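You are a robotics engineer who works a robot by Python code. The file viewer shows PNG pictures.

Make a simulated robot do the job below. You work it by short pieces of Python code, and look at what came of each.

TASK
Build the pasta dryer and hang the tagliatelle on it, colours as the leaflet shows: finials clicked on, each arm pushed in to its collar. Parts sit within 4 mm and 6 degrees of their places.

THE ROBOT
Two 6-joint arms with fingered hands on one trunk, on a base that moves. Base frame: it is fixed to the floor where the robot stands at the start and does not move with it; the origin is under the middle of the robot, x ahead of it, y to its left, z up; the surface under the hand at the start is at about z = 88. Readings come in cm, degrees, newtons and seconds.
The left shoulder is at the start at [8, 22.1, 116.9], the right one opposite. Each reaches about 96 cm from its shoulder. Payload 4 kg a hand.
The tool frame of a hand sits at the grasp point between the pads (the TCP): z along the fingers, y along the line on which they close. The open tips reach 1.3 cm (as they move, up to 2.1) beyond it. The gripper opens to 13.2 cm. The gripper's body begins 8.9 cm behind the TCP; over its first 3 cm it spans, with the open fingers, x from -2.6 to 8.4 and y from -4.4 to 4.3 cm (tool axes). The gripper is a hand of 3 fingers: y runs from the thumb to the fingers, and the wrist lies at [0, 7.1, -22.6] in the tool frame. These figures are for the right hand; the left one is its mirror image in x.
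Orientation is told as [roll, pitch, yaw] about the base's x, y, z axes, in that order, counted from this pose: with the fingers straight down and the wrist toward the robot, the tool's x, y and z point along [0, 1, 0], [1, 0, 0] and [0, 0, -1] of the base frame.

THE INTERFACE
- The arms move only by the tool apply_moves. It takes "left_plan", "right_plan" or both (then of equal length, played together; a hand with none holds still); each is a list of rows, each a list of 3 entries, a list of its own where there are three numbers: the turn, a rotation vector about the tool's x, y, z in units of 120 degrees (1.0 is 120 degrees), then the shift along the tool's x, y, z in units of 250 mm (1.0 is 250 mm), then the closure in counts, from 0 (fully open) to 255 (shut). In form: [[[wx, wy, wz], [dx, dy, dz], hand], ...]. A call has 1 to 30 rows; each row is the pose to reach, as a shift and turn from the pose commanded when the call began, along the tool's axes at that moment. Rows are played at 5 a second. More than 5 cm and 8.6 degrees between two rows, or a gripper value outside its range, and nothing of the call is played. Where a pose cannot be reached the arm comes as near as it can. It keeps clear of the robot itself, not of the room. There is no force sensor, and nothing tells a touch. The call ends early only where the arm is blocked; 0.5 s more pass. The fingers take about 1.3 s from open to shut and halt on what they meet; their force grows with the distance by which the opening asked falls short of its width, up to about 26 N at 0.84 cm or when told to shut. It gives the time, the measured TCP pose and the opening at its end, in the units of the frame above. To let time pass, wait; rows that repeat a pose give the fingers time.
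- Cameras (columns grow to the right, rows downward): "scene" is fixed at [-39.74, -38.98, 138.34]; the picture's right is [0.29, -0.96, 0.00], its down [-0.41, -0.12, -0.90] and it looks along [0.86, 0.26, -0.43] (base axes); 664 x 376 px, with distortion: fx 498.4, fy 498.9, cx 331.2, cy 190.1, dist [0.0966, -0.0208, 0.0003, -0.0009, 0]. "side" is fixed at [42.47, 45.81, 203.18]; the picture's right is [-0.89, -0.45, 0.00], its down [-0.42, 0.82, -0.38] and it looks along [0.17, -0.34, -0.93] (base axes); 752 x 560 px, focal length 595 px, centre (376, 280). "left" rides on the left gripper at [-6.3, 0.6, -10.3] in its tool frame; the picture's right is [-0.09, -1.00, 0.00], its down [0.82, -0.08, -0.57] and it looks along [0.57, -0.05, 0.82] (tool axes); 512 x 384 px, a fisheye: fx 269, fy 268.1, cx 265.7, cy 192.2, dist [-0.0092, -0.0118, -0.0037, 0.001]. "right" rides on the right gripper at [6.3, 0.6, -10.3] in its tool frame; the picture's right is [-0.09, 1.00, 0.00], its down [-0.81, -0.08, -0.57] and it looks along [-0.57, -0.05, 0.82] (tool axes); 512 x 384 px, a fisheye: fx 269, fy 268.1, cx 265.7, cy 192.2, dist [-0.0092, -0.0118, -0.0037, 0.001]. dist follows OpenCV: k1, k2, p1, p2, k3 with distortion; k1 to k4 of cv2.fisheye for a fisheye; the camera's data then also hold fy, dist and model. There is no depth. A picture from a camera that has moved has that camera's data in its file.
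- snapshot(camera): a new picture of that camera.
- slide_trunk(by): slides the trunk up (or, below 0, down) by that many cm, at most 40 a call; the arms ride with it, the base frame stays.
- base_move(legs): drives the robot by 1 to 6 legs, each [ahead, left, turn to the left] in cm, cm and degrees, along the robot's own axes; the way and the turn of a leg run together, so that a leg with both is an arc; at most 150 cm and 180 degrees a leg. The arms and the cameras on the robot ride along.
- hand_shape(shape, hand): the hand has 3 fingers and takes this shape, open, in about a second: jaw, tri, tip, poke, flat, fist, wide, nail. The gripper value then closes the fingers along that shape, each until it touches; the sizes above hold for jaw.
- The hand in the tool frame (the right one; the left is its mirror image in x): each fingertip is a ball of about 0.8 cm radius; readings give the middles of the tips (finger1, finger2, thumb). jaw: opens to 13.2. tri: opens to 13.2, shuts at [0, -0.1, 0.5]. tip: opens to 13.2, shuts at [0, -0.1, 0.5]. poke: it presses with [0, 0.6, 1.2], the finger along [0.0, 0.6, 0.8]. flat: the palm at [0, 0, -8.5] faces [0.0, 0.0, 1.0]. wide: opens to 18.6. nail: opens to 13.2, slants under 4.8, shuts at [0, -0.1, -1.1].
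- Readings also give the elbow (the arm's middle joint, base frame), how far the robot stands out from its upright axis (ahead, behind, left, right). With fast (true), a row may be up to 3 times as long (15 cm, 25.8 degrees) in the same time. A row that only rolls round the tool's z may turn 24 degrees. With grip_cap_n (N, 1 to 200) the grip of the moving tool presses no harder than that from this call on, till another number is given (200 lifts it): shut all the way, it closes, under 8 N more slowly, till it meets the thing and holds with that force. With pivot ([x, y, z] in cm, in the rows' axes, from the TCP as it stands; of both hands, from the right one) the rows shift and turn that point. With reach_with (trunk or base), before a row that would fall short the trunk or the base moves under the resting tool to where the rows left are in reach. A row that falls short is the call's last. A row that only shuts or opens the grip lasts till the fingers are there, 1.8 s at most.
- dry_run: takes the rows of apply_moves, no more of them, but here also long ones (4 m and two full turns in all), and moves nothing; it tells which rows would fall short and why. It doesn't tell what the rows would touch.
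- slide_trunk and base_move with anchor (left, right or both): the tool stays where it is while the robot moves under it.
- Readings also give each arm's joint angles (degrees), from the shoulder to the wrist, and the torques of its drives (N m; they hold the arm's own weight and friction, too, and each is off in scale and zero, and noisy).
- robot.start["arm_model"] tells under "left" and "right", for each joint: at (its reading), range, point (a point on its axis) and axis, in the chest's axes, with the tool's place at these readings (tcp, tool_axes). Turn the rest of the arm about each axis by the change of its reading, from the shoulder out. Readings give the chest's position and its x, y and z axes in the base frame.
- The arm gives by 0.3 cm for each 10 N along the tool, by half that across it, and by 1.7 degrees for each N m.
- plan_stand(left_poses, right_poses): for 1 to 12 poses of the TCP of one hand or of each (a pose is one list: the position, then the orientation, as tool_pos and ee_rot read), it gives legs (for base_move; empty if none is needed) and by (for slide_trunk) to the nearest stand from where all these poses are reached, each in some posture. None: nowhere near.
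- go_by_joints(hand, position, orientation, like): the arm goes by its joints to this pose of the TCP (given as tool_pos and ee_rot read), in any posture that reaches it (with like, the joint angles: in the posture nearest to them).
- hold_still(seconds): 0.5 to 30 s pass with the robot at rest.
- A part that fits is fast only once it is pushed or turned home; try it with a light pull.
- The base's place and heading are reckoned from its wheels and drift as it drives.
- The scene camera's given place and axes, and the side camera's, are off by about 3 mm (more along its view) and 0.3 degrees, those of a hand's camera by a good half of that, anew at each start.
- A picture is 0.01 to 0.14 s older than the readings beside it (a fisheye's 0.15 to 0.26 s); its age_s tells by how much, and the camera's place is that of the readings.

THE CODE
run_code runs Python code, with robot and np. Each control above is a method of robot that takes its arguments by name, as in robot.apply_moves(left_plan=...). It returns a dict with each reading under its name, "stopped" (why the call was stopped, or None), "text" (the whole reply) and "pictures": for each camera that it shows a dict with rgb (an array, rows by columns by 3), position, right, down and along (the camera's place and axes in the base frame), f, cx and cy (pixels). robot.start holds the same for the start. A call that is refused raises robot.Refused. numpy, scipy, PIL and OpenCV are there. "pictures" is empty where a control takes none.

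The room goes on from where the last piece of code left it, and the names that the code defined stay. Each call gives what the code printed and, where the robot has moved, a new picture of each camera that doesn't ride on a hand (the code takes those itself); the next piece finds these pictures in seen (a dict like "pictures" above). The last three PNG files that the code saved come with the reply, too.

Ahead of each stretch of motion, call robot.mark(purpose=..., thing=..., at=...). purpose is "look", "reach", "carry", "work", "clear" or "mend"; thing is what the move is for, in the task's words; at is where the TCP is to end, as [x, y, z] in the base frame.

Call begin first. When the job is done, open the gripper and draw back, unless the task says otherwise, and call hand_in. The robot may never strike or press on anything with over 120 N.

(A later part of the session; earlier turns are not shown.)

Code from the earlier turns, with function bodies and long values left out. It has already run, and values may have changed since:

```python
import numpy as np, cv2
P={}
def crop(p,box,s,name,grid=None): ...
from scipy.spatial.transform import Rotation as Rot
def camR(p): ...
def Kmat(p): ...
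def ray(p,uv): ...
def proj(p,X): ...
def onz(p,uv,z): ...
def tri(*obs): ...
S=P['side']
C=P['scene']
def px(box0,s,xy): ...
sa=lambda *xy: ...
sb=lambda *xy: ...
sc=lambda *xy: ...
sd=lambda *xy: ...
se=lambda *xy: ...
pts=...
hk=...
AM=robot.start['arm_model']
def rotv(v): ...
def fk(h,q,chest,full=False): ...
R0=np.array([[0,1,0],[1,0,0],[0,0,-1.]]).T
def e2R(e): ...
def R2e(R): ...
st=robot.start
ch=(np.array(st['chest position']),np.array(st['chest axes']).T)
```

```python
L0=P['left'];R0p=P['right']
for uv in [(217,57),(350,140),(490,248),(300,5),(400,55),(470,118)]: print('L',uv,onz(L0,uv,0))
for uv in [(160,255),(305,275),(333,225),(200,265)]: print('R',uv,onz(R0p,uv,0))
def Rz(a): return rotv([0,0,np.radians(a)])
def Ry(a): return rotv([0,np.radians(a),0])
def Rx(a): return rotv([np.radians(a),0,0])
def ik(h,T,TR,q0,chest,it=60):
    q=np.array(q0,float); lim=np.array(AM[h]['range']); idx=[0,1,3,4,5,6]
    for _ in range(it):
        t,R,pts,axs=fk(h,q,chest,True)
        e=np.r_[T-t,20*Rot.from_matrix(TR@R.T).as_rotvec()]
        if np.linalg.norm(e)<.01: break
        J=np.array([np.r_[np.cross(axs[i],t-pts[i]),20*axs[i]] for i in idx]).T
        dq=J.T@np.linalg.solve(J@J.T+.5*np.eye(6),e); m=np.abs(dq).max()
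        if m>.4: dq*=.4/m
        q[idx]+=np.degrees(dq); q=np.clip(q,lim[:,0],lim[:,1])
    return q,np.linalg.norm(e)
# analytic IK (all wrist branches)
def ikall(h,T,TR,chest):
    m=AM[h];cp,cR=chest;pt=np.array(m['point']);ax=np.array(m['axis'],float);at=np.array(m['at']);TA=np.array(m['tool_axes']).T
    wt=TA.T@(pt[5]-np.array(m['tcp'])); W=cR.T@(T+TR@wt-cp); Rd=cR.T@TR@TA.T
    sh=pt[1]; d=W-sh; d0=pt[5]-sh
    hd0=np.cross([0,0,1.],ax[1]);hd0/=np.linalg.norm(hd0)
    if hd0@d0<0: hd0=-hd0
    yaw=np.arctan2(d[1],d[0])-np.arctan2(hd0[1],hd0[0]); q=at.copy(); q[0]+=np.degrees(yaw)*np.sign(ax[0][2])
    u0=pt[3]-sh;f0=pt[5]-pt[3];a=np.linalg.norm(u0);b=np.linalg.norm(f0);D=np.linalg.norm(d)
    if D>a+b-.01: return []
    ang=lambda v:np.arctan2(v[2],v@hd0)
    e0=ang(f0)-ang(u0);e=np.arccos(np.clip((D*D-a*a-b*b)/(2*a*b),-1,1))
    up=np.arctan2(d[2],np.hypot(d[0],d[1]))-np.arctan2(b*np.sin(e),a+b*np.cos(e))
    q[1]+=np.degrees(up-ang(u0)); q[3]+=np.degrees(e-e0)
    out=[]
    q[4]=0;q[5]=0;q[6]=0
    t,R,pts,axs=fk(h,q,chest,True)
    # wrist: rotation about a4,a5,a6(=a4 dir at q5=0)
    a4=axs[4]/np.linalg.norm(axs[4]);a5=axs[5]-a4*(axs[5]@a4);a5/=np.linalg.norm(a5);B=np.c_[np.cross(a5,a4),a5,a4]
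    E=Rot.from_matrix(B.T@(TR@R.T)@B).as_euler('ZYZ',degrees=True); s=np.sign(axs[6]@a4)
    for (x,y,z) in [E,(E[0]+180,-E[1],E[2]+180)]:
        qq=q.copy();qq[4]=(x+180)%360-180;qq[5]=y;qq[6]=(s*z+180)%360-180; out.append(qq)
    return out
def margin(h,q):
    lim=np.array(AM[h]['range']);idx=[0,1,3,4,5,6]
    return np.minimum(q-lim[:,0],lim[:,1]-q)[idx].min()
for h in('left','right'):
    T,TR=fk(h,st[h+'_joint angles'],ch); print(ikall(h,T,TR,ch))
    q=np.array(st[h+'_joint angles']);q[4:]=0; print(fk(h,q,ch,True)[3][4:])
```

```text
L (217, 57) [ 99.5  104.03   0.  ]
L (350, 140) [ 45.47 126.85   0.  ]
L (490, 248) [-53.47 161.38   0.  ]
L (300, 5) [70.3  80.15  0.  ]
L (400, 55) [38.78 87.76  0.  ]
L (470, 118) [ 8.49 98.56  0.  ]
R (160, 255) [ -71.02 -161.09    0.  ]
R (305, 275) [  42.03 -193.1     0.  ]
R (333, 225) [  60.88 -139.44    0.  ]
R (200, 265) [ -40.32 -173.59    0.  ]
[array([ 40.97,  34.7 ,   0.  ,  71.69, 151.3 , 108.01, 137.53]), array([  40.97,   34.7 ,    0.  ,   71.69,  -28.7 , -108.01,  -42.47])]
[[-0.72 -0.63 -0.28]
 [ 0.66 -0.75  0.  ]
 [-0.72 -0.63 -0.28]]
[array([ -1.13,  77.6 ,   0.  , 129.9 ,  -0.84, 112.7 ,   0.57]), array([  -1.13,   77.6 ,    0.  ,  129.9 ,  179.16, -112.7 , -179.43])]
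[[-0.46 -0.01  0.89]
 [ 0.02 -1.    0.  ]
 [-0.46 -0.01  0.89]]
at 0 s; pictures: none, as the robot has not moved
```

```python
U=np.array([np.cos(np.radians(-20.8)),np.sin(np.radians(-20.8)),0]);V=np.array([-U[1],U[0],0]);Z=np.array([0,0,1.])
def unit(v): v=np.array(v,float); return v/np.linalg.norm(v)
def frame(z,y):
    z=unit(z);y=np.array(y,float);y=unit(y-z*(y@z));return np.c_[np.cross(y,z),y,z]
def dirv(a): return np.array([np.cos(np.radians(a)),np.sin(np.radians(a)),0])
F=dirv(-12.05);Lf=dirv(77.95);O=np.array([65.9,.6,90.])
tf=dirv(-27.4);tl=dirv(62.6);pf=dirv(-6);pl=dirv(84)
keys={'right':{
'post1':((47.2,-42.4,90),frame(-Z,tl)),'post2':((45.4,-46,90),frame(-Z,tl)),'beam':((42.2,-48.8,90.5),frame(-Z,tl)),
'arm1':((40.5,-23,89.8),frame(-Z,tl)),'arm4':((35.7,-32,89.8),frame(-Z,tl)),'arm7':((55.2,-38.4,89.8),frame(-Z,tl)),
'insL':(O+17.6*Lf+12*Z,frame(F,-Lf)),'insR':(O-17.6*Lf+12*Z,frame(F,-Lf)),'insLy':(O+17.6*Lf+12*Z,frame(Lf,F)),
'beamA':(O+27*Z,frame(-Z,F)),'beamB':(O+27*Z,frame(-Z,-F)),
'aL':(O+13.2*Lf-6*F+27*Z,frame(-Z,Lf)),'aR':(O-13.2*Lf-6*F+27*Z,frame(-Z,Lf)),'aRb':(O-13.2*Lf-16*F+27*Z,frame(-Z,Lf)),'aLb':(O+13.2*Lf-16*F+27*Z,frame(-Z,Lf))},
'left':{'fin1':((62,39.7,90),frame(-Z,-pl)),'fin2':((63,49.6,90),frame(-Z,-pl)),'G2':((90.5,51.5,90),frame(-Z,-pl)),'Y3':((89,38.7,90),frame(-Z,-pl)),'Y2':((74,53,90),frame(-Z,-pl)),
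'fL':(O+17.6*Lf+30*Z,frame(-Z,-Lf)),'fR':(O-17.6*Lf+30*Z,frame(-Z,-Lf)),'fRb':(O-17.6*Lf+30*Z,frame(-Z,-F))}}
def chestat(u,v,hd,z): return (u*U+v*V+Z*z,Rz(hd))
def report(u,v,hd,z):
    c=chestat(u,v,hd,z);print('---',u,v,hd,z)
    for h in keys:
        for k,(T,TR) in keys[h].items():
            s=ikall(h,np.array(T,float),TR,c)
            if not s: print(h,k,'far');continue
            q=s[0] if h=='right' else s[1]
            el=fk(h,q,c,True)[2][3]
            print(h,k,q.round(0),'m',margin(h,q).round(0),margin(h,s[1] if h=='right' else s[0]).round(0),'elbow u,v,z',round(el@U),round(el@V),round(el[2]))
report(2,27,-21,135);report(2,27,-21,148)
```

```text
--- 2 27 -21 135
right post1 [ 22.  28.   0.  83. 141.  96.  65.] m 19.0 19.0 elbow u,v,z 29 -3 104
right post2 [ 26.  30.   0.  79. 143.  93.  63.] m 21.0 22.0 elbow u,v,z 30 -5 105
right beam [ 30.  31.   0.  80. 144.  91.  59.] m 20.0 24.0 elbow u,v,z 29 -7 105
right arm1 [  7.   4.   0. 117. 136. 113.  68.] m 2.0 2.0 elbow u,v,z 16 4 98
right arm4 [ 22.   6.   0. 115. 140. 104.  58.] m 11.0 11.0 elbow u,v,z 17 2 98
right arm7 [ 14.  34.   0.  72. 140.  98.  74.] m 17.0 17.0 elbow u,v,z 33 -1 106
right insL [ -43.    0.    0.  103. -158.   15. -112.] m 6.0 44.0 elbow u,v,z 13 8 98
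right insR [  14.   -6.    0.  110.  -97.   64. -164.] m 8.0 37.0 elbow u,v,z 10 5 97
right insLy [-15.  42.   0.  41. -95. 124. 172.] m -9.0 -9.0 elbow u,v,z 37 12 110
right beamA [ -19.   60.    0.   72. -141.  169. -134.] m -54.0 -54.0 elbow u,v,z 42 16 119
right beamB [-22.  45.   0. 108. 171. 113.   7.] m -7.0 -1.0 elbow u,v,z 37 16 111
right aL [-42.  54.   0.  86. 113. 144.  68.] m -29.0 -29.0 elbow u,v,z 34 26 116
right aR [-15.  45.   0. 107. 115. 135.  41.] m -20.0 -20.0 elbow u,v,z 38 12 111
right aRb [-16.  37.   0. 127. 101. 140.  24.] m -25.0 -25.0 elbow u,v,z 34 12 108
right aLb [-48.  45.   0. 105.  92. 150.  49.] m -35.0 -35.0 elbow u,v,z 29 27 111
left fin1 [   6.    2.    0.  120.  -47. -120. -106.] m -5.0 -5.0 elbow u,v,z 15 49 98
left fin2 [  21.    1.    0.  120.  -43. -110. -116.] m 5.0 5.0 elbow u,v,z 14 51 98
left G2 [  23.   44.    0.   55.  -40.  -92. -102.] m 23.0 23.0 elbow u,v,z 36 60 111
left Y3 [  11.   43.    0.   57.  -41. -100.  -94.] m 15.0 15.0 elbow u,v,z 38 54 110
left Y2 [  26.   17.    0.  100.  -41. -104. -115.] m 11.0 11.0 elbow u,v,z 23 55 100
left fL [ -16.   52.    0.   98.  -76. -143. -131.] m -28.0 -28.0 elbow u,v,z 40 40 115
left fR far
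left fRb [ -42.   66.    0.   65.  -31. -101. -143.] m 14.0 14.0 elbow u,v,z 36 25 123
--- 2 27 -21 148
right post1 [ 22.  27.   0.  63. 141.  80.  78.] m 23.0 35.0 elbow u,v,z 28 -3 116
right post2 [ 26.  29.   0.  59. 141.  76.  76.] m 23.0 39.0 elbow u,v,z 29 -5 117
right beam [ 30.  29.   0.  60. 142.  74.  72.] m 22.0 41.0 elbow u,v,z 28 -6 117
right arm1 [  7.  -1.   0. 100. 140.  97.  83.] m 18.0 18.0 elbow u,v,z 13 4 110
right arm4 [ 22.   1.   0.  98. 142.  87.  72.] m 22.0 28.0 elbow u,v,z 14 3 111
right arm7 [ 14.  35.   0.  50. 140.  81.  88.] m 24.0 34.0 elbow u,v,z 33 -1 119
right insL [-43.   2.   0.  80. -34.  10. 124.] m 48.0 18.0 elbow u,v,z 13 8 111
right insR [ 14.  -4.   0.  87. -86.  64. 171.] m 1.0 51.0 elbow u,v,z 11 5 110
right insLy far
right beamA [ -19.   48.    0.   71. -162.  158. -155.] m -43.0 -43.0 elbow u,v,z 38 15 126
right beamB [-22.  30.   0. 106. 171.  97.   9.] m -7.0 1.0 elbow u,v,z 30 13 117
right aL [-42.  41.   0.  85. 127. 137.  86.] m -22.0 -22.0 elbow u,v,z 30 23 122
right aR [-15.  30.   0. 106. 127. 127.  59.] m -12.0 -12.0 elbow u,v,z 31 10 117
right aRb [-16.  19.   0. 126. 120. 132.  51.] m -17.0 -17.0 elbow u,v,z 25 9 114
right aLb [-48.  31.   0. 104. 117. 146.  78.] m -31.0 -31.0 elbow u,v,z 25 22 118
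left fin1 [   6.   -3.    0.  103.  -41. -104.  -89.] m 11.0 11.0 elbow u,v,z 11 49 110
left fin2 [  21.   -4.    0.  104.  -40.  -94. -101.] m 21.0 21.0 elbow u,v,z 11 49 110
left G2 far
left Y3 [ 11.  52.   0.  17. -41. -77. -74.] m 15.0 15.0 elbow u,v,z 41 55 128
left Y2 [  26.   13.    0.   83.  -39.  -88. -102.] m 27.0 23.0 elbow u,v,z 21 54 113
left fL [ -16.   37.    0.   99.  -60. -138. -111.] m -23.0 -23.0 elbow u,v,z 34 42 120
left fR far
left fRb [ -42.   54.    0.   65.  -30.  -91. -137.] m 24.0 14.0 elbow u,v,z 34 27 129
at 0 s; pictures: none, as the robot has not moved
```

```python
def rollabout(axis,a): return rotv(unit(axis)*np.radians(a))
def best(h,T,TR,c):
    s=ikall(h,np.array(T,float),TR,c)
    if not s: return None
    return s[1]
def armframe(roll): return rollabout(F,roll)@frame(-Z,Lf)   # roll>0: fingers point down-left
print(armframe(45)[:,2])
def hangframe(t): return frame(-Z*np.cos(np.radians(t))+F*np.sin(np.radians(t)),-Lf)
groups={
'pickR':[('right',)+keys['right'][k] for k in('post1','post2','beam')],
'ins':[('right',)+keys['right'][k] for k in('insL','insR')],
'beam':[('right',)+keys['right']['beamB']],
'pickA':[('right',)+keys['right'][k] for k in('arm1','arm4','arm7')],
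'arm45':[('right',O+s*13.2*Lf-d*F+24.6*Z,armframe(45)) for s in(1,-1) for d in(4.5,15)],
'arm60':[('right',O+s*13.2*Lf-d*F+24.6*Z,armframe(60)) for s in(1,-1) for d in(4.5,15)],
'hang35':[('right',O+s*13.2*Lf-6*F+d*Z,hangframe(35)) for s in(1,-1) for d in(24,36)],
'fin':[('left',)+keys['left'][k] for k in('fin1','fin2')],
'finP':[('left',O+s*17.6*Lf+29*Z,frame(-Z,dirv(-150))) for s in(1,-1)],
'pasta':[('left',)+keys['left'][k] for k in('G2','Y3','Y2')]}
for (u,v,hd) in [(0,22,-21),(0,22,-35),(0,18,-35),(0,26,-40),(-4,22,-40)]:
    print('==',u,v,hd)
    for g,L in groups.items():
        s=''
        for z in(135,142,150,157):
            c=chestat(u,v,hd,z);qs=[best(h,T,TR,c) for h,T,TR in L]
            s+='  %d:'%z+('far' if any(q is None for q in qs) else '%3d'%min(margin(L[0][0],q) for q in qs))
        print('%7s'%g,s)
```

```text
[ 0.15  0.69 -0.71]
== 0 22 -21
  pickR   135: 15  142: 23  150: 34  157: 28
    ins   135: 39  142: 50  150: -5  157:-11
   beam   135:  1  142:  3  150:  5  157:  7
  pickA   135: -2  142:  6  150: 16  157:far
  arm45   135:-39  142:-30  150:-18  157: -6
  arm60   135:-33  142:-25  150:-14  157: -4
 hang35   135: -9  142: -4  150:  3  157: 11
    fin   135:  0  142:  8  150: 18  157: 27
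   finP   135: -9  142: -3  150:  4  157: 12
  pasta   135: 15  142:far  150:far  157:far
== 0 22 -35
  pickR   135: 18  142: 26  150: 28  157:far
    ins   135: 48  142: 50  150:  3  157:far
   beam   135:  2  142:  3  150:  5  157:  7
  pickA   135: -1  142:  6  150:far  157:far
  arm45   135:-33  142:-24  150:-13  157: -3
  arm60   135:-28  142:-20  150:-10  157:  0
 hang35   135: -4  142:  0  150:  7  157: 15
    fin   135:  3  142: 11  150: 22  157: 31
   finP   135:-14  142: -7  150:  1  157:  7
  pasta   135: 16  142: 25  150:far  157:far
== 0 18 -35
  pickR   135: 15  142: 23  150: 35  157:far
    ins   135: 47  142: 19  150: -7  157:far
   beam   135:  5  142:  6  150:  8  157: 10
  pickA   135: -4  142:  3  150:far  157:far
  arm45   135:-32  142:-24  150:-13  157: -2
  arm60   135:-26  142:-18  150: -8  157:  0
 hang35   135: -3  142:  2  150: 10  157: 17
    fin   135:  6  142: 15  150: 26  157: 35
   finP   135:-13  142: -6  150:  0  157:  6
  pasta   135: 20  142:far  150:far  157:far
== 0 26 -40
  pickR   135: 23  142: 33  150:far  157:far
    ins   135: 50  142: 50  150: 18  157:far
   beam   135:  0  142:  0  150:  1  157:  3
  pickA   135:  2  142:far  150:far  157:far
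  arm45   135:-31  142:-22  150:-12  157: -2
  arm60   135:-26  142:-19  150: -9  157:  0
 hang35   135: -4  142:  0  150:  6  157: 13
    fin   135:  0  142:  9  150: 19  157: 28
   finP   135:-16  142: -9  150:  0  157:  6
  pasta   135: 14  142: 22  150: 22  157:far
== -4 22 -40
  pickR   135: 25  142:far  150:far  157:far
    ins   135: 49  142: 43  150:  6  157:far
   beam   135:  2  142:  3  150:  4  157:  6
  pickA   135:far  142:far  150:far  157:far
  arm45   135:-25  142:-18  150: -8  157:  1
  arm60   135:-21  142:-14  150: -4  157:  4
 hang35   135:  0  142:  5  150: 11  157: 18
    fin   135:  3  142: 12  150: 22  157: 31
   finP   135:-11  142: -5  150:  3  157: 10
  pasta   135: 18  142:far  150:far  157:far
at 0 s; pictures: none, as the robot has not moved
```

```python
def armframe2(roll,tilt=0,far=False):
    y=-Lf if far else Lf
    return rollabout(F,roll)@frame(-Z*np.cos(np.radians(tilt))+F*np.sin(np.radians(tilt)),y)
for r in(30,45,60,75): groups['arm%d'%r]=[('right',O+s*13.2*Lf-d*F+24.6*Z,armframe2(r)) for s in(1,-1) for d in(4.5,14)]
for r in(0,30,45): groups['armF%d'%r]=[('right',O+s*13.2*Lf-d*F+24.6*Z,armframe2(r,0,True)) for s in(1,-1) for d in(4.5,14)]
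for (u,v,hd) in [(0,0,0),(0,0,-20),(0,5,-25),(0,10,-35),(0,-5,-20)]:
    print('==',u,v,hd)
    for g,L in groups.items():
        if g=='pasta':continue
        s=''
        for z in(128,135,142,150,157):
            c=chestat(u,v,hd,z);qs=[best(h,T,TR,c) for h,T,TR in L]
            s+='  %d:'%z+('far' if any(q is None for q in qs) else '%3d'%min(margin(L[0][0],q) for q in qs))
        print('%7s'%g,s)
```

```text
== 0 0 0
  pickR   128: -9  135: -2  142:  5  150: 15  157: 25
    ins   128: 23  135:  9  142: 17  150:far  157:far
   beam   128:  4  135:  9  142: 15  150: 21  157: 25
  pickA   128:-28  135:-21  142:-12  150: -2  157:  7
  arm45   128:-50  135:-41  142:-30  150:-17  157: -6
  arm60   128:-37  135:-30  142:-20  150: -8  157:  2
 hang35   128:-15  135: -8  142:  0  150: 11  157: 18
    fin   128: 11  135: 19  142: 28  150: 38  157:far
   finP   128:  2  135:  5  142:  9  150: 16  157: 23
  arm30   128:-52  135:-45  142:-36  150:-24  157:-13
  arm75   128:-23  135:-17  142: -9  150:  1  157: 10
  armF0   128:-19  135:-14  142: -7  150:  1  157: 10
 armF30   128:  7  135: 10  142: 13  150: 17  157: 21
 armF45   128: 17  135: 20  142: 21  150: 23  157: 24
== 0 0 -20
  pickR   128: -7  135:  0  142:  7  150: 17  157: 28
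    ins   128: 25  135: 14  142:far  150:far  157:far
   beam   128: 17  135: 19  142: 21  150: 24  157: 28
  pickA   128:-25  135:-19  142:-10  150:  0  157:far
  arm45   128:-39  135:-31  142:-23  150:-11  157: -1
  arm60   128:-29  135:-22  142:-14  150: -3  157:  6
 hang35   128: -4  135:  1  142:  8  150: 17  157: 26
    fin   128: 10  135: 19  142: 27  150: 38  157: 40
   finP   128: -8  135: -4  142:  0  150:  6  157: 13
  arm30   128:far  135:-36  142:-28  150:far  157:far
  arm75   128:-17  135:-11  142: -3  150:  5  157: 14
  armF0   128:-12  135: -7  142: -1  150:  6  157:far
 armF30   128: 11  135: 13  142: 16  150: 21  157: 25
 armF45   128: 23  135: 24  142: 25  150: 26  157: 27
== 0 5 -25
  pickR   128: -3  135:  3  142: 11  150: 21  157: 33
    ins   128: 36  135: -7  142: 12  150:far  157:far
   beam   128: 13  135: 15  142: 17  150: 20  157: 23
  pickA   128:-22  135:-15  142: -7  150:  2  157:far
  arm45   128:-39  135:-32  142:-23  150:-12  157: -2
  arm60   128:-30  135:-23  142:-15  150: -4  157:  4
 hang35   128: -5  135:  0  142:  6  150: 15  157: 24
    fin   128:  7  135: 15  142: 24  150: 34  157: 44
   finP   128:-11  135: -6  142: -2  150:  4  157: 10
  arm30   128:-42  135:-35  142:-27  150:-17  157:far
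  arm75   128:-19  135:-13  142: -6  150:  3  157: 11
  armF0   128:-14  135:-10  142: -4  150:  3  157: 11
 armF30   128:  8  135: 10  142: 13  150: 16  157: 20
 armF45   128: 19  135: 20  142: 20  150: 21  157: 22
== 0 10 -35
  pickR   128:  2  135:  9  142: 17  150: 29  157:far
    ins   128: 41  135: 24  142: -4  150:far  157:far
   beam   128: 10  135: 11  142: 13  150: 16  157: 18
  pickA   128:-16  135: -9  142: -1  150:far  157:far
  arm45   128:-36  135:-29  142:-21  150:-10  157:  0
  arm60   128:-29  135:-22  142:-14  150: -4  157:  5
 hang35   128: -3  135:  0  142:  6  150: 15  157: 23
    fin   128:  4  135: 13  142: 22  150: 33  157: 42
   finP   128:-17  135:-11  142: -6  150:  0  157:  6
  arm30   128:-38  135:-32  142:-24  150:-14  157:far
  arm75   128:-18  135:-13  142: -6  150:  2  157: 10
  armF0   128:-14  135:-10  142: -5  150:  1  157:  9
 armF30   128:  6  135:  7  142:  9  150: 12  157: 15
 armF45   128: 16  135: 16  142: 16  150: 16  157: 17
== 0 -5 -20
  pickR   128:-10  135: -3  142:  4  150: 14  157: 26
    ins   128: -2  135:far  142:far  150:far  157:far
   beam   128: 23  135: 24  142: 27  150: 30  157: 34
  pickA   128:-28  135:-21  142:-13  150: -2  157:far
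  arm45   128:-35  135:-28  142:-20  150:far  157:far
  arm60   128:-26  135:-19  142:-11  150:  0  157:far
 hang35   128:  0  135:  5  142: 12  150: 21  157: 30
    fin   128: 15  135: 23  142: 32  150: 43  157:far
   finP   128: -8  135: -4  142:  0  150:  7  157: 14
  arm30   128:far  135:far  142:far  150:far  157:far
  arm75   128:-14  135: -7  142:  0  150:  9  157:far
  armF0   128:far  135:far  142:far  150:far  157:far
 armF30   128: 14  135: 17  142: 21  150: 26  157:far
 armF45   128: 26  135: 28  142: 30  150: 31  157:far
at 0 s; pictures: none, as the robot has not moved
```

```python
K2=[('right',k)+keys['right'][k] for k in('post1','post2','beam','insL','insR','beamB')]
K2+=[('right',k+'F',keys['right'][k][0],frame(-Z,-tl)) for k in('beam','arm1','arm4','arm7')]
K2+=[('right','aF45',O+s*13.2*Lf-d*F+24.6*Z,armframe2(45,0,True)) for s in(1,-1) for d in(4.5,14)]
K2+=[('right','hang50',O+s*13.2*Lf-6*F+d*Z,hangframe(50)) for s in(1,-1) for d in(24,36)]
K2+=[('left',k)+keys['left'][k] for k in('fin1','fin2','G2','Y3','Y2')]
K2+=[('left','finP%d'%a,O+s*17.6*Lf+29*Z,frame(-Z,dirv(a))) for s in(1,-1) for a in(-130,-160)]
def rep2(u,v,hd,z,K=K2):
    c=chestat(u,v,hd,z);print('---',u,v,hd,z)
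    for h,k,T,TR in K:
        q=best(h,T,TR,c)
        if q is None: print(h,k,'far');continue
        el=fk(h,q,c,True)[2][3]
        print(h,'%8s'%k,q.round(0)[[0,1,3,4,5,6]],'m',margin(h,q).round(0),'elbow',round(el@U),round(el@V),round(el[2]))
rep2(0,0,0,143);rep2(0,20,-35,140)
```

```text
--- 0 0 0 143
right    post1 [  18.   11.   94.  -42. -108.  -93.] m 7.0 elbow 26 -17 107
right    post2 [  23.   10.   95.  -42. -105.  -97.] m 10.0 elbow 26 -18 107
right     beam [  28.    8.   99.  -41. -103. -102.] m 12.0 elbow 24 -19 106
right     insL [ -45.   28.   52. -120.  -19. -149.] m 23.0 elbow 24 1 112
right     insR [ -6. -11. 101.  88. -22.   2.] m 46.0 elbow 12 -19 105
right    beamB [ -25.   45.   88.  -23.  -98. -153.] m 17.0 elbow 35 3 119
right    beamF [  46.   12.   94.   42. -115.   86.] m 0.0 elbow 25 -23 107
right    arm1F [ 13. -11. 119.  39. -95. 112.] m 20.0 elbow 12 -18 105
right    arm4F [  33.  -12.  120.   42. -107.   97.] m 8.0 elbow 11 -17 106
right    arm7F [ 27.  18.  84.  40. -99.  98.] m 16.0 elbow 30 -20 109
right     aF45 [-17.  31.  87.  71. -67. 123.] m 48.0 elbow 33 -4 113
right     aF45 [-23.  20. 105.  64. -65. 132.] m 40.0 elbow 27 -7 109
right     aF45 [ 12.  21. 103.  86. -93. 124.] m 22.0 elbow 32 -15 109
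right     aF45 [ 12.   9. 121.  86. -93. 130.] m 22.0 elbow 24 -16 107
right   hang50 [-42.  26. 100.  -7. -66. 124.] m 47.0 elbow 24 0 111
right   hang50 [-42.  38. 105.  -6. -82. 123.] m 33.0 elbow 27 5 116
right   hang50 [-14.   4. 134.  19. -79. 104.] m 13.0 elbow 20 -14 106
right   hang50 [ -14.   21.  139.   19. -101.  111.] m 8.0 elbow 29 -8 110
left     fin1 [  11.   27.   72.  -38.  -86. -109.] m 29.0 elbow 17 34 111
left     fin2 [  21.   34.   60.  -36.  -76. -113.] m 39.0 elbow 17 39 114
left G2 far
left Y3 far
left Y2 far
left finP-130 [  -9.   48.   85.  -35. -107. -139.] m 8.0 elbow 29 29 121
left finP-160 [  -7.   45.   91.  -17.  -99. -162.] m 10.0 elbow 28 30 119
left finP-130 [ -41.   61.   57.  -44. -112. -108.] m 3.0 elbow 32 11 128
left finP-160 [ -41.   55.   70.  -35. -101. -134.] m 14.0 elbow 30 12 125
--- 0 20 -35 140
right    post1 [ -2.  35.  62. -40. -92. -99.] m 23.0 elbow 26 -9 112
right    post2 [   2.   37.   60.  -39.  -89. -102.] m 26.0 elbow 27 -10 112
right     beam [   6.   35.   63.  -39.  -88. -106.] m 27.0 elbow 25 -12 112
right     insL [-58.  18.  72.  85.  -5.   5.] m 49.0 elbow 13 7 106
right     insR [-14.   4.  91.  86. -50.   6.] m 56.0 elbow 8 -3 103
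right    beamB [ -41.   50.   83.  -11.  -95. -167.] m 5.0 elbow 30 11 119
right    beamF [  18.   46.   44.   37. -106.   70.] m 9.0 elbow 27 -19 117
right    arm1F [  -0.   11.   99.   43. -110.   98.] m 5.0 elbow 13 -6 104
right    arm4F [  12.   15.   94.   43. -117.   88.] m -2.0 elbow 14 -9 105
right    arm7F [  3.  52.  31.  39. -92.  77.] m 23.0 elbow 32 -13 120
right     aF45 [-33.  40.  77.  81. -83. 117.] m 32.0 elbow 28 5 114
right     aF45 [-35.  27. 100.  79. -84. 128.] m 31.0 elbow 21 4 108
right     aF45 [  -8.   42.   73.   92. -106.  114.] m 9.0 elbow 30 -7 115
right     aF45 [  -5.   29.   96.   97. -108.  125.] m 7.0 elbow 23 -7 109
right   hang50 [-54.  25. 109.  15. -75. 106.] m 38.0 elbow 17 9 108
right   hang50 [-54.  38. 112.  14. -91. 110.] m 24.0 elbow 22 13 113
right   hang50 [-20.  16. 122.  42. -91.  88.] m 24.0 elbow 16 -2 105
right   hang50 [ -20.   32.  126.   44. -104.  101.] m 11.0 elbow 25 -1 110
left     fin1 [  36.   -2.  116.  -41. -104. -110.] m 11.0 elbow 15 40 102
left     fin2 [  51.    1.  112.  -37.  -95. -121.] m 20.0 elbow 17 42 103
left       G2 [  46.   50.   36.  -39.  -76. -100.] m 34.0 elbow 39 56 119
left       Y3 [ 34.  42.  51. -40. -89. -96.] m 26.0 elbow 39 49 115
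left       Y2 [  51.   18.   89.  -37.  -90. -118.] m 25.0 elbow 25 49 106
left finP-130 [   8.   37.  117.  -54. -129. -147.] m -14.0 elbow 38 37 112
left finP-160 [  10.   34.  124.  -32. -123. -162.] m -8.0 elbow 37 38 111
left finP-130 [ -25.   58.   71.  -52. -130. -105.] m -15.0 elbow 39 18 123
left finP-160 [ -25.   53.   82.  -45. -117. -128.] m -2.0 elbow 38 19 120
at 0 s; pictures: none, as the robot has not moved
```

```python
from scipy.interpolate import PchipInterpolator
from scipy.spatial.transform import Slerp
ST=dict(robot.start); CMD={}; GR={'left':0,'right':0}
def meas(h): return np.array(ST[h+'_tool_pos'],float),e2R(ST[h+'_ee_rot'])
def chest(): return np.array(ST['chest position']),np.array(ST['chest axes']).T
def upd(r):
    for k,v in r.items():
        if k not in('pictures',): ST[k]=v
    if r.get('stopped'): print('STOPPED:',r['stopped'])
    return r
for h in GR: CMD[h]=meas(h)
def show(h):
    print(h,'t',ST['clock'],'pos',ST[h+'_tool_pos'],'rot',ST[h+'_ee_rot'],'w',ST[h+'_width'],'q',ST[h+'_joint angles'],'\n   tips',ST[h+'_fingertips'],'tq',ST[h+'_joint torques'])
def angle(Ra,Rb): return np.degrees(np.linalg.norm(Rot.from_matrix(Ra.T@Rb).as_rotvec()))
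def sample(way,N,vmax,wmax,ease=.25):
    Ts=np.array([w[0] for w in way],float);Rs=[w[1] for w in way]
    sl=[max(np.linalg.norm(Ts[i+1]-Ts[i])/vmax,angle(Rs[i],Rs[i+1])/wmax,1e-3)*(way[i+1][3] if len(way[i+1])>3 else 1) for i in range(len(way)-1)]
    s=np.r_[0,np.cumsum(sl)]
    if N is None: return s[-1]
    t=np.linspace(0,1,401);v=np.minimum(1,np.minimum(t,1-t)/ease+.08);c=np.r_[0,np.cumsum((v[1:]+v[:-1])/2)];c/=c[-1]
    u=np.clip(np.interp(np.arange(1,N+1)/N,t,c)*s[-1],0,s[-1])
    Tp=PchipInterpolator(s,Ts)(u);Rp=Slerp(s,Rot.from_matrix(Rs))(u).as_matrix();g=np.interp(u,s,[w[2] for w in way])
    return [(Tp[i],Rp[i],g[i]) for i in range(N)]
def okrows(st0,ps):
    L=[st0]+ps
    return all(np.linalg.norm(L[i+1][0]-L[i][0])<4.9 and angle(L[i][1],L[i+1][1])<8.45 for i in range(len(ps)))
def plan(ways,vmax=4.2,wmax=8.0,nmin=2,ref='meas'):
    W={}
    for h,way in ways.items():
        s0=(meas(h) if ref=='meas' else CMD[h]); w=[(s0[0],s0[1],GR[h])]
        for x in way:
            x=tuple(x)+(None,)*(3-len(x))
            w.append((np.array(x[0],float),w[-1][1] if x[1] is None else x[1],w[-1][2] if x[2] is None else x[2])+x[3:])
        W[h]=w
    N=max(nmin,int(np.ceil(max(sample(w,None,vmax,wmax) for w in W.values())*1.2)))
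    while True:
        ps={h:sample(w,N,vmax,wmax,min(.3,3/N)) for h,w in W.items()}
        if all(okrows(W[h][0],ps[h]) for h in W): return {h:[W[h][0]]+ps[h] for h in W}
        N+=1
def torows(s0,ps):
    return [[list(map(float,Rot.from_matrix(s0[1].T@R).as_rotvec()/np.radians(120))),list(map(float,s0[1].T@(T-s0[0])/25)),int(round(g))] for T,R,g in ps]
def play(pl,**kw):
    N=len(next(iter(pl.values())))-1; i=0
    n=int(np.ceil(N/np.ceil(N/30)))
    while i<N:
        j=min(N,i+n); a={h+'_plan':torows(pl[h][i],pl[h][i+1:j+1]) for h in pl}
        r=upd(robot.apply_moves(**a,**kw))
        for h in pl: CMD[h]=pl[h][j][:2];GR[h]=int(round(pl[h][j][2]))
        if r['stopped']: print(r['text']); return r
        i=j
    for h in pl:
        T,R=meas(h); print(h,'N',N,'at',T,'err',T-CMD[h][0],'ang',(np.degrees(Rot.from_matrix(R@CMD[h][1].T).as_rotvec())),'w',ST[h+'_width'],'t',ST['clock'])
    return r
def dry(pl):
    a={h+'_plan':torows(pl[h][0],pl[h][1:][::int(np.ceil((len(pl[h])-1)/29))]+[pl[h][-1]]) for h in pl}
    print(robot.dry_run(**a)['text'])
# obstacles: name -> (centre, axes, half sizes)
def box(c,x,half,z=Z): x=unit(x);z=unit(z);return (np.array(c,float),np.c_[x,np.cross(z,x),z],np.array(half,float))
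OB={'table':box(67.6*U+26.3*V+44*Z,U,(32.5,64,44)),'wall':box(50*U+105*V+100*Z,U,(200,10,100)),'board':box(O-3.1*F-Z,F,(7.5,20.2,1))}
lb=np.array([77.45,-2,88.]);lup=unit(np.array([83.63,-26.33,114.54])-np.array([69.89,-21.73,88]));lv=unit([15.1,39.4,0])
OB['leaflet']=box(lb+15*lup,lv,(21.2,.3,15),lup-lv*(lup@lv))
def handpts(h,T,R,w):
    s=1 if h=='right' else -1;y=w/2+.8
    pts=[(1.2,y,.5,.8),(-1.2,y,.5,.8),(0,-y,.5,.8)]
    for zz,yy in((-3,y+.6),(-6,(y+4.5)/2)): pts+=[(1.2,yy,zz,1.),(-1.2,yy,zz,1.),(0,-yy,zz,1.)]
    pts+=[(x,yy,zz,1.) for x in(-1.8,1.8,4.5,7.4) for yy in(-3.4,0,3.3) for zz in(-9.9,-13)]
    pts+=[(0,1.5,-16,4.2),(0,4,-19,4.8),(0,7.1,-22.6,5.5)]
    p=np.array(pts);p[:,0]*=s
    return T+p[:,:3]@R.T,p[:,3]
def dbox(X,b):
    d=np.abs((X-b[0])@b[1])-b[2];return np.linalg.norm(np.maximum(d,0),axis=-1)+np.minimum(d.max(-1),0)
def bodypts(h,T,R,g,q,c):
    X,r=handpts(h,T,R,13.2*(1-g/255));pts=fk(h,q,c,True)[2]
    A=np.array([pts[3]+(pts[5]-pts[3])*t for t in np.linspace(0,1,8)]+[pts[1]+(pts[3]-pts[1])*t for t in(.4,.6,.8)])
    return np.r_[X,A],np.r_[r,[7.5,7,6.5,5.5,5,5,5,5.5],[6,6,7]]
def check(pl,c=None,q0=None):
    c=c or chest();B={}
    for h in pl:
        q=np.array((q0 or {}).get(h,ST[h+'_joint angles']),float);mm=999;dm={};mq=0;B[h]=[];m6=999
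        for i,(T,R,g) in enumerate(pl[h]):
            qn,e=ik(h,T,R,q,c)
            if e>.3: print(' IK fail',h,i,round(e,1),qn.round(0))
            if i: mq=max(mq,np.abs(qn-q).max())
            q=qn;mm=min(mm,margin(h,q));m6=min(m6,abs(q[5]));X,r=bodypts(h,T,R,g,q,c);B[h].append((X,r))
            for k,b in OB.items():
                d=dbox(X,b)-r
                if d.min()<dm.get(k,(99,))[0]: dm[k]=(round(float(d.min()),1),i,int(d.argmin()))
        print(h,'N',len(pl[h])-1,'margin',round(mm),'maxdq',round(mq),'min|q6|',round(m6),'qend',q.round(0),{k:v for k,v in dm.items() if v[0]<6})
    for h in GR:
        if h not in B: B[h]=[bodypts(h,*meas(h),GR[h],ST[h+'_joint angles'],c)]*len(next(iter(B.values())))
    dd=[(np.linalg.norm(a[0][:,None]-b[0][None],axis=2)-a[1][:,None]-b[1][None]).min() for a,b in zip(B['left'],B['right'])]
    print(' arm-arm',round(min(dd),1),int(np.argmin(dd)))
def mark(p,thing,at): robot.mark(purpose=p,thing=thing,at=[round(float(x),1) for x in at])
T,R=meas('left')
pl=plan({'left':[(T-6*U-3*V+4*Z,R)]});check(pl);dry(pl)
```

```text
IK fail left 3 0.3 [  45.   28.    0.   89.  -31. -115.  -52.]
left N 3 margin 0 maxdq 8 min|q6| 108 qend [  45.   28.    0.   89.  -31. -115.  -52.] {'table': (1.7, 0, 3)}
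 arm-arm 39.7 2
left hand would fall short: row 3, 4 (row 3: joint 5 at its end (1 is at the shoulder); short by 0.5 cm and 0.0 degrees; the last pose is in reach with the trunk moved by 5.0 cm; with reach_with the robot looks for a place from which the rows are in reach)
left fingertips at the last pose, as now bent (base frame): [[53.7, 66.5, 77.7], [53.5, 68.7, 78.5], [39.5, 68.5, 73.2]]
at 0 s; pictures: scene, side
```

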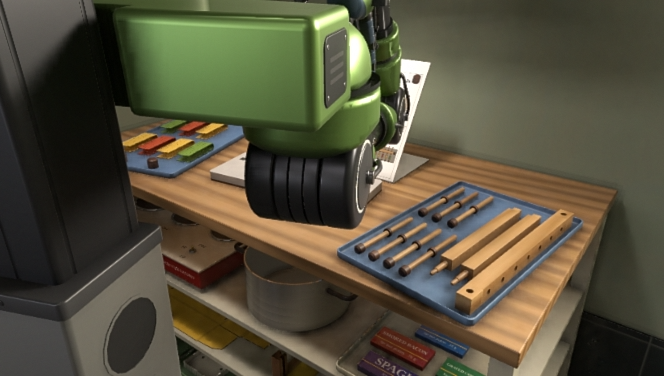

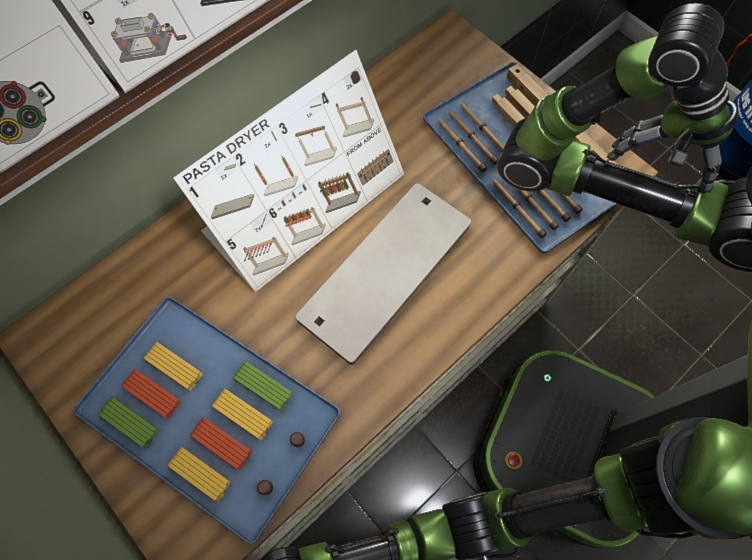

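```python
T,R=meas('left')
pl=plan({'left':[(T-2*U,R,140)]},nmin=4);check(pl)
mark('reach','finial',T-2*U+28*Z)
play(pl);show('left')
r=upd(robot.slide_trunk(by=28));print(r['text'])
for h in GR: CMD[h]=meas(h)
def snap(c):
    p=robot.snapshot(camera=c)['pictures'][c]
    if c in GR: p['tool']=meas(c)
    return p
PL1=snap('left');crop(PL1,(0,0,512,384),2.5,'a.png',20)
```

```text
left N 4 margin 7 maxdq 1 min|q6| 108 qend [  43.   33.    0.   74.  -29. -108.  -44.] {'table': (1.7, 0, 3)}
 arm-arm 39.7 0
left N 4 at [51.3  69.18 72.3 ] err [ 0.02 -0.16  0.49] ang [-0.19  0.01 -0.07] w 5.88 t 2.1
left t 2.1 pos [51.3, 69.18, 72.3] rot [21.3, -19.5, -3.8] w 5.88 q [42.7, 33.1, 0.0, 75.0, -28.9, -108.7, -44.9] 
   tips [[-1.17, 3.77, 0.58], [1.13, 3.81, 0.45], [-0.01, -3.94, 0.35]] tq [-0.64, 18.33, 0.97, 7.69, -0.39, 0.19, -0.13]
clock: 6.2
left_tool_pos: [51.34, 69.22, 99.98]
left_ee_rot: [21.4, -19.4, -3.9]
left_width: 5.93
left_shape: jaw
left_fingertips: [[-1.17, 3.77, 0.58], [1.13, 3.81, 0.45], [-0.01, -3.94, 0.35]]
left_joint angles: [42.7, 33.0, 0.0, 74.8, -28.9, -108.6, -44.8]
left_joint torques: [-0.6, 19.72, 0.65, 7.43, -0.38, 0.2, 0.0]
left_elbow: [25.58, 38.39, 115.36]
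right_tool_pos: [26.47, -21.51, 150.05]
right_ee_rot: [-0.1, 0.1, 0.0]
right_width: 13.19
right_shape: jaw
right_fingertips: [[1.19, 7.5, 0.51], [-1.17, 7.45, 0.52], [0.01, -7.53, 0.38]]
right_joint angles: [-1.2, 77.4, 0.0, 130.0, -0.8, 112.6, 0.7]
right_joint torques: [-0.91, 17.56, -0.53, -4.26, -0.04, -0.69, -0.06]
right_elbow: [45.23, -21.38, 140.65]
trunk travel left (down, up): [-70.2, 13.8]
robot x, y, heading: [0.19, -0.29, -0.1]
stands out: [57.0, 29.0, 71.4, 29.2]
chest position: [0.38, 0.19, 144.84]
chest axes: [[1.0, 0.0, -0.0029], [0.0, 1.0, -0.0011], [0.0029, 0.0011, 1.0]]
at 6 s; pictures: scene, side, a.png
```

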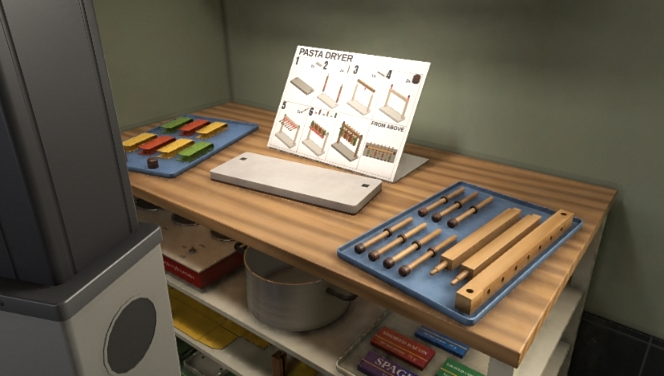

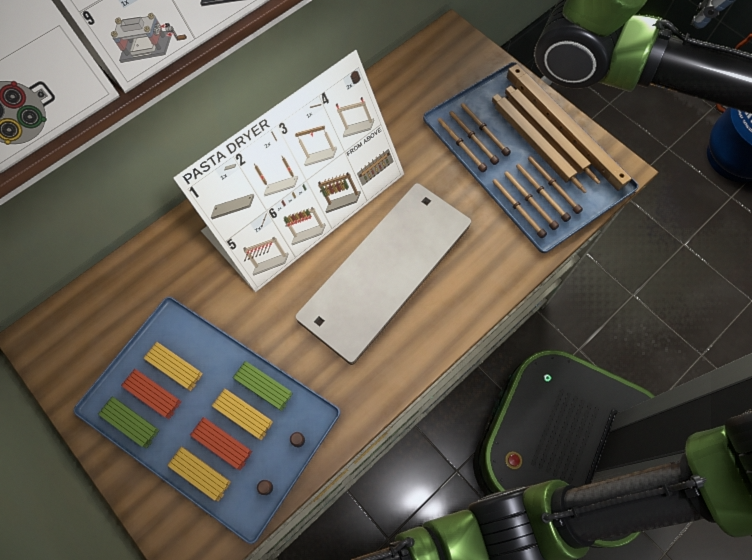

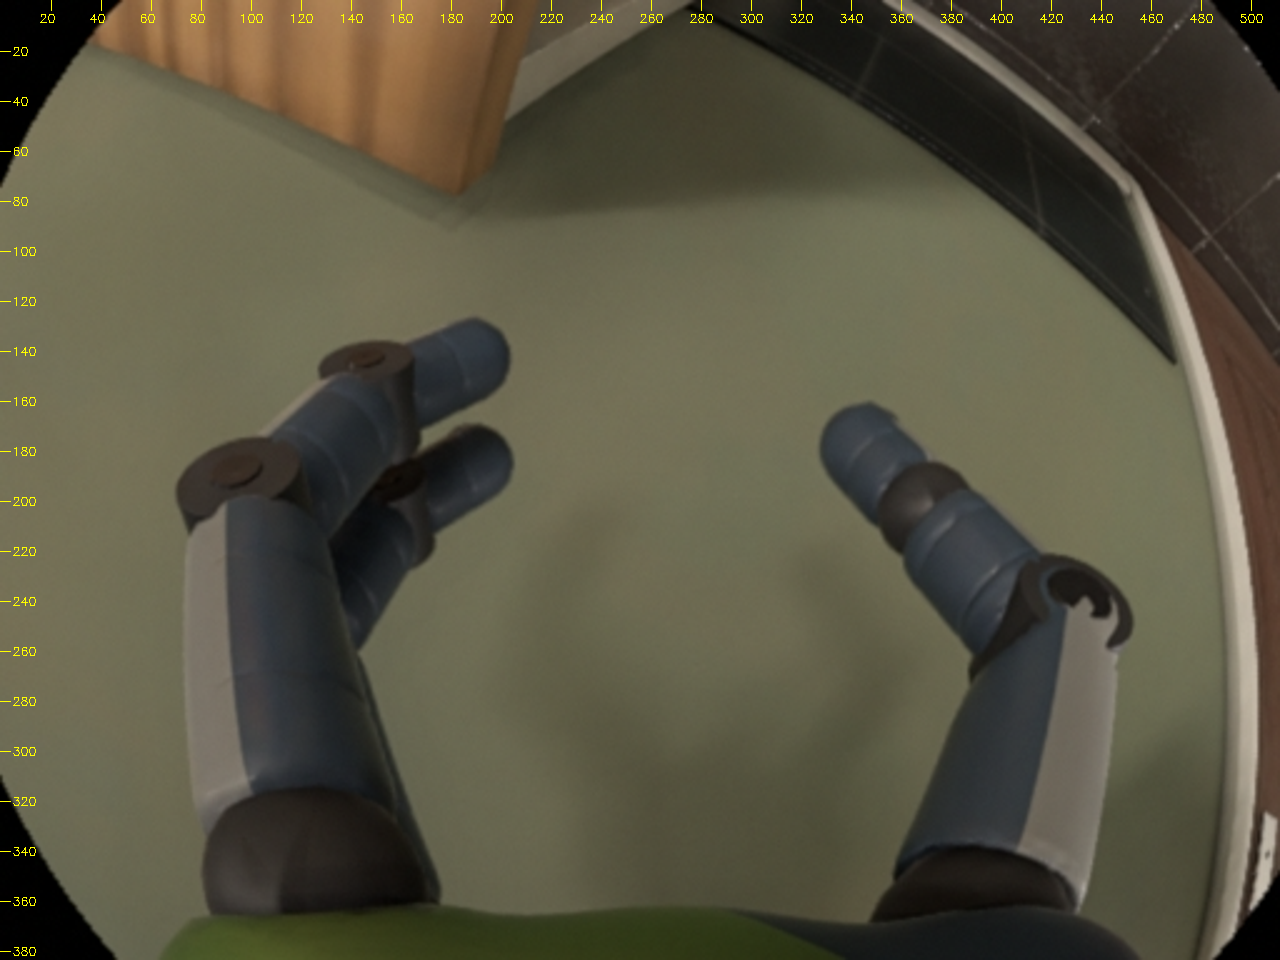

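```python
P1={k:seen[k] for k in('scene','side')}
def toolcam(p):
    T,R=p['tool'];q=dict(p);q['position']=R.T@(p['position']-T)
    for k in('right','down','along'): q[k]=R.T@p[k]
    return q
tc=toolcam(PL1);print({k:tc[k].round(4) for k in('position','right','down','along')})
print(proj(tc,ST['left_fingertips']))
def onplane(p,uv,n,d):
    r=ray(p,uv);o=p['position'];return o+r*((d-o@n)/(r@n))[...,None]
X=np.array([1.,0,0])
for nm,uv,x in [('tip',(188,143),-1.17),('dj',(147,143.5),-2.0),('mj',(95,187),-2.1),('djo',(128,148),-2),('dji',(166,143),-2),('mjo',(71,195),-2.1),('ttip',(344,177),0),('tdj',(369,202),0),('tmj',(430,238),-1.),('tmjo',(452,248),-1)]:
    print(nm,onplane(tc,uv,X,x))
crop(P1['side'],(480,55,650,235),7,'a.png',10)
crop(P1['scene'],(200,140,390,220),7,'b.png',10)
crop(P1['scene'],(262,40,435,185),8,'c.png',10)
```

```text
{'position': array([ -6.25,   0.41, -10.34]), 'right': array([-0.1, -1. , -0. ]), 'down': array([ 0.81, -0.08, -0.57]), 'along': array([ 0.57, -0.06,  0.82])}
[[181.08 139.51]
 [182.55 182.92]
 [342.81 177.23]]
tip [-1.17  3.35  0.25]
dj [-2.    4.46 -1.69]
mj [-2.1   4.95 -4.82]
djo [-2.    5.08 -2.12]
dji [-2.    3.72 -1.58]
mjo [-2.1   5.58 -5.31]
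ttip [ 0.   -4.02  0.4 ]
tdj [ 0.   -4.72 -1.53]
tmj [-1.   -5.77 -4.8 ]
tmjo [-1.   -6.57 -5.32]
at 6 s; pictures: a.png, b.png, c.png
```

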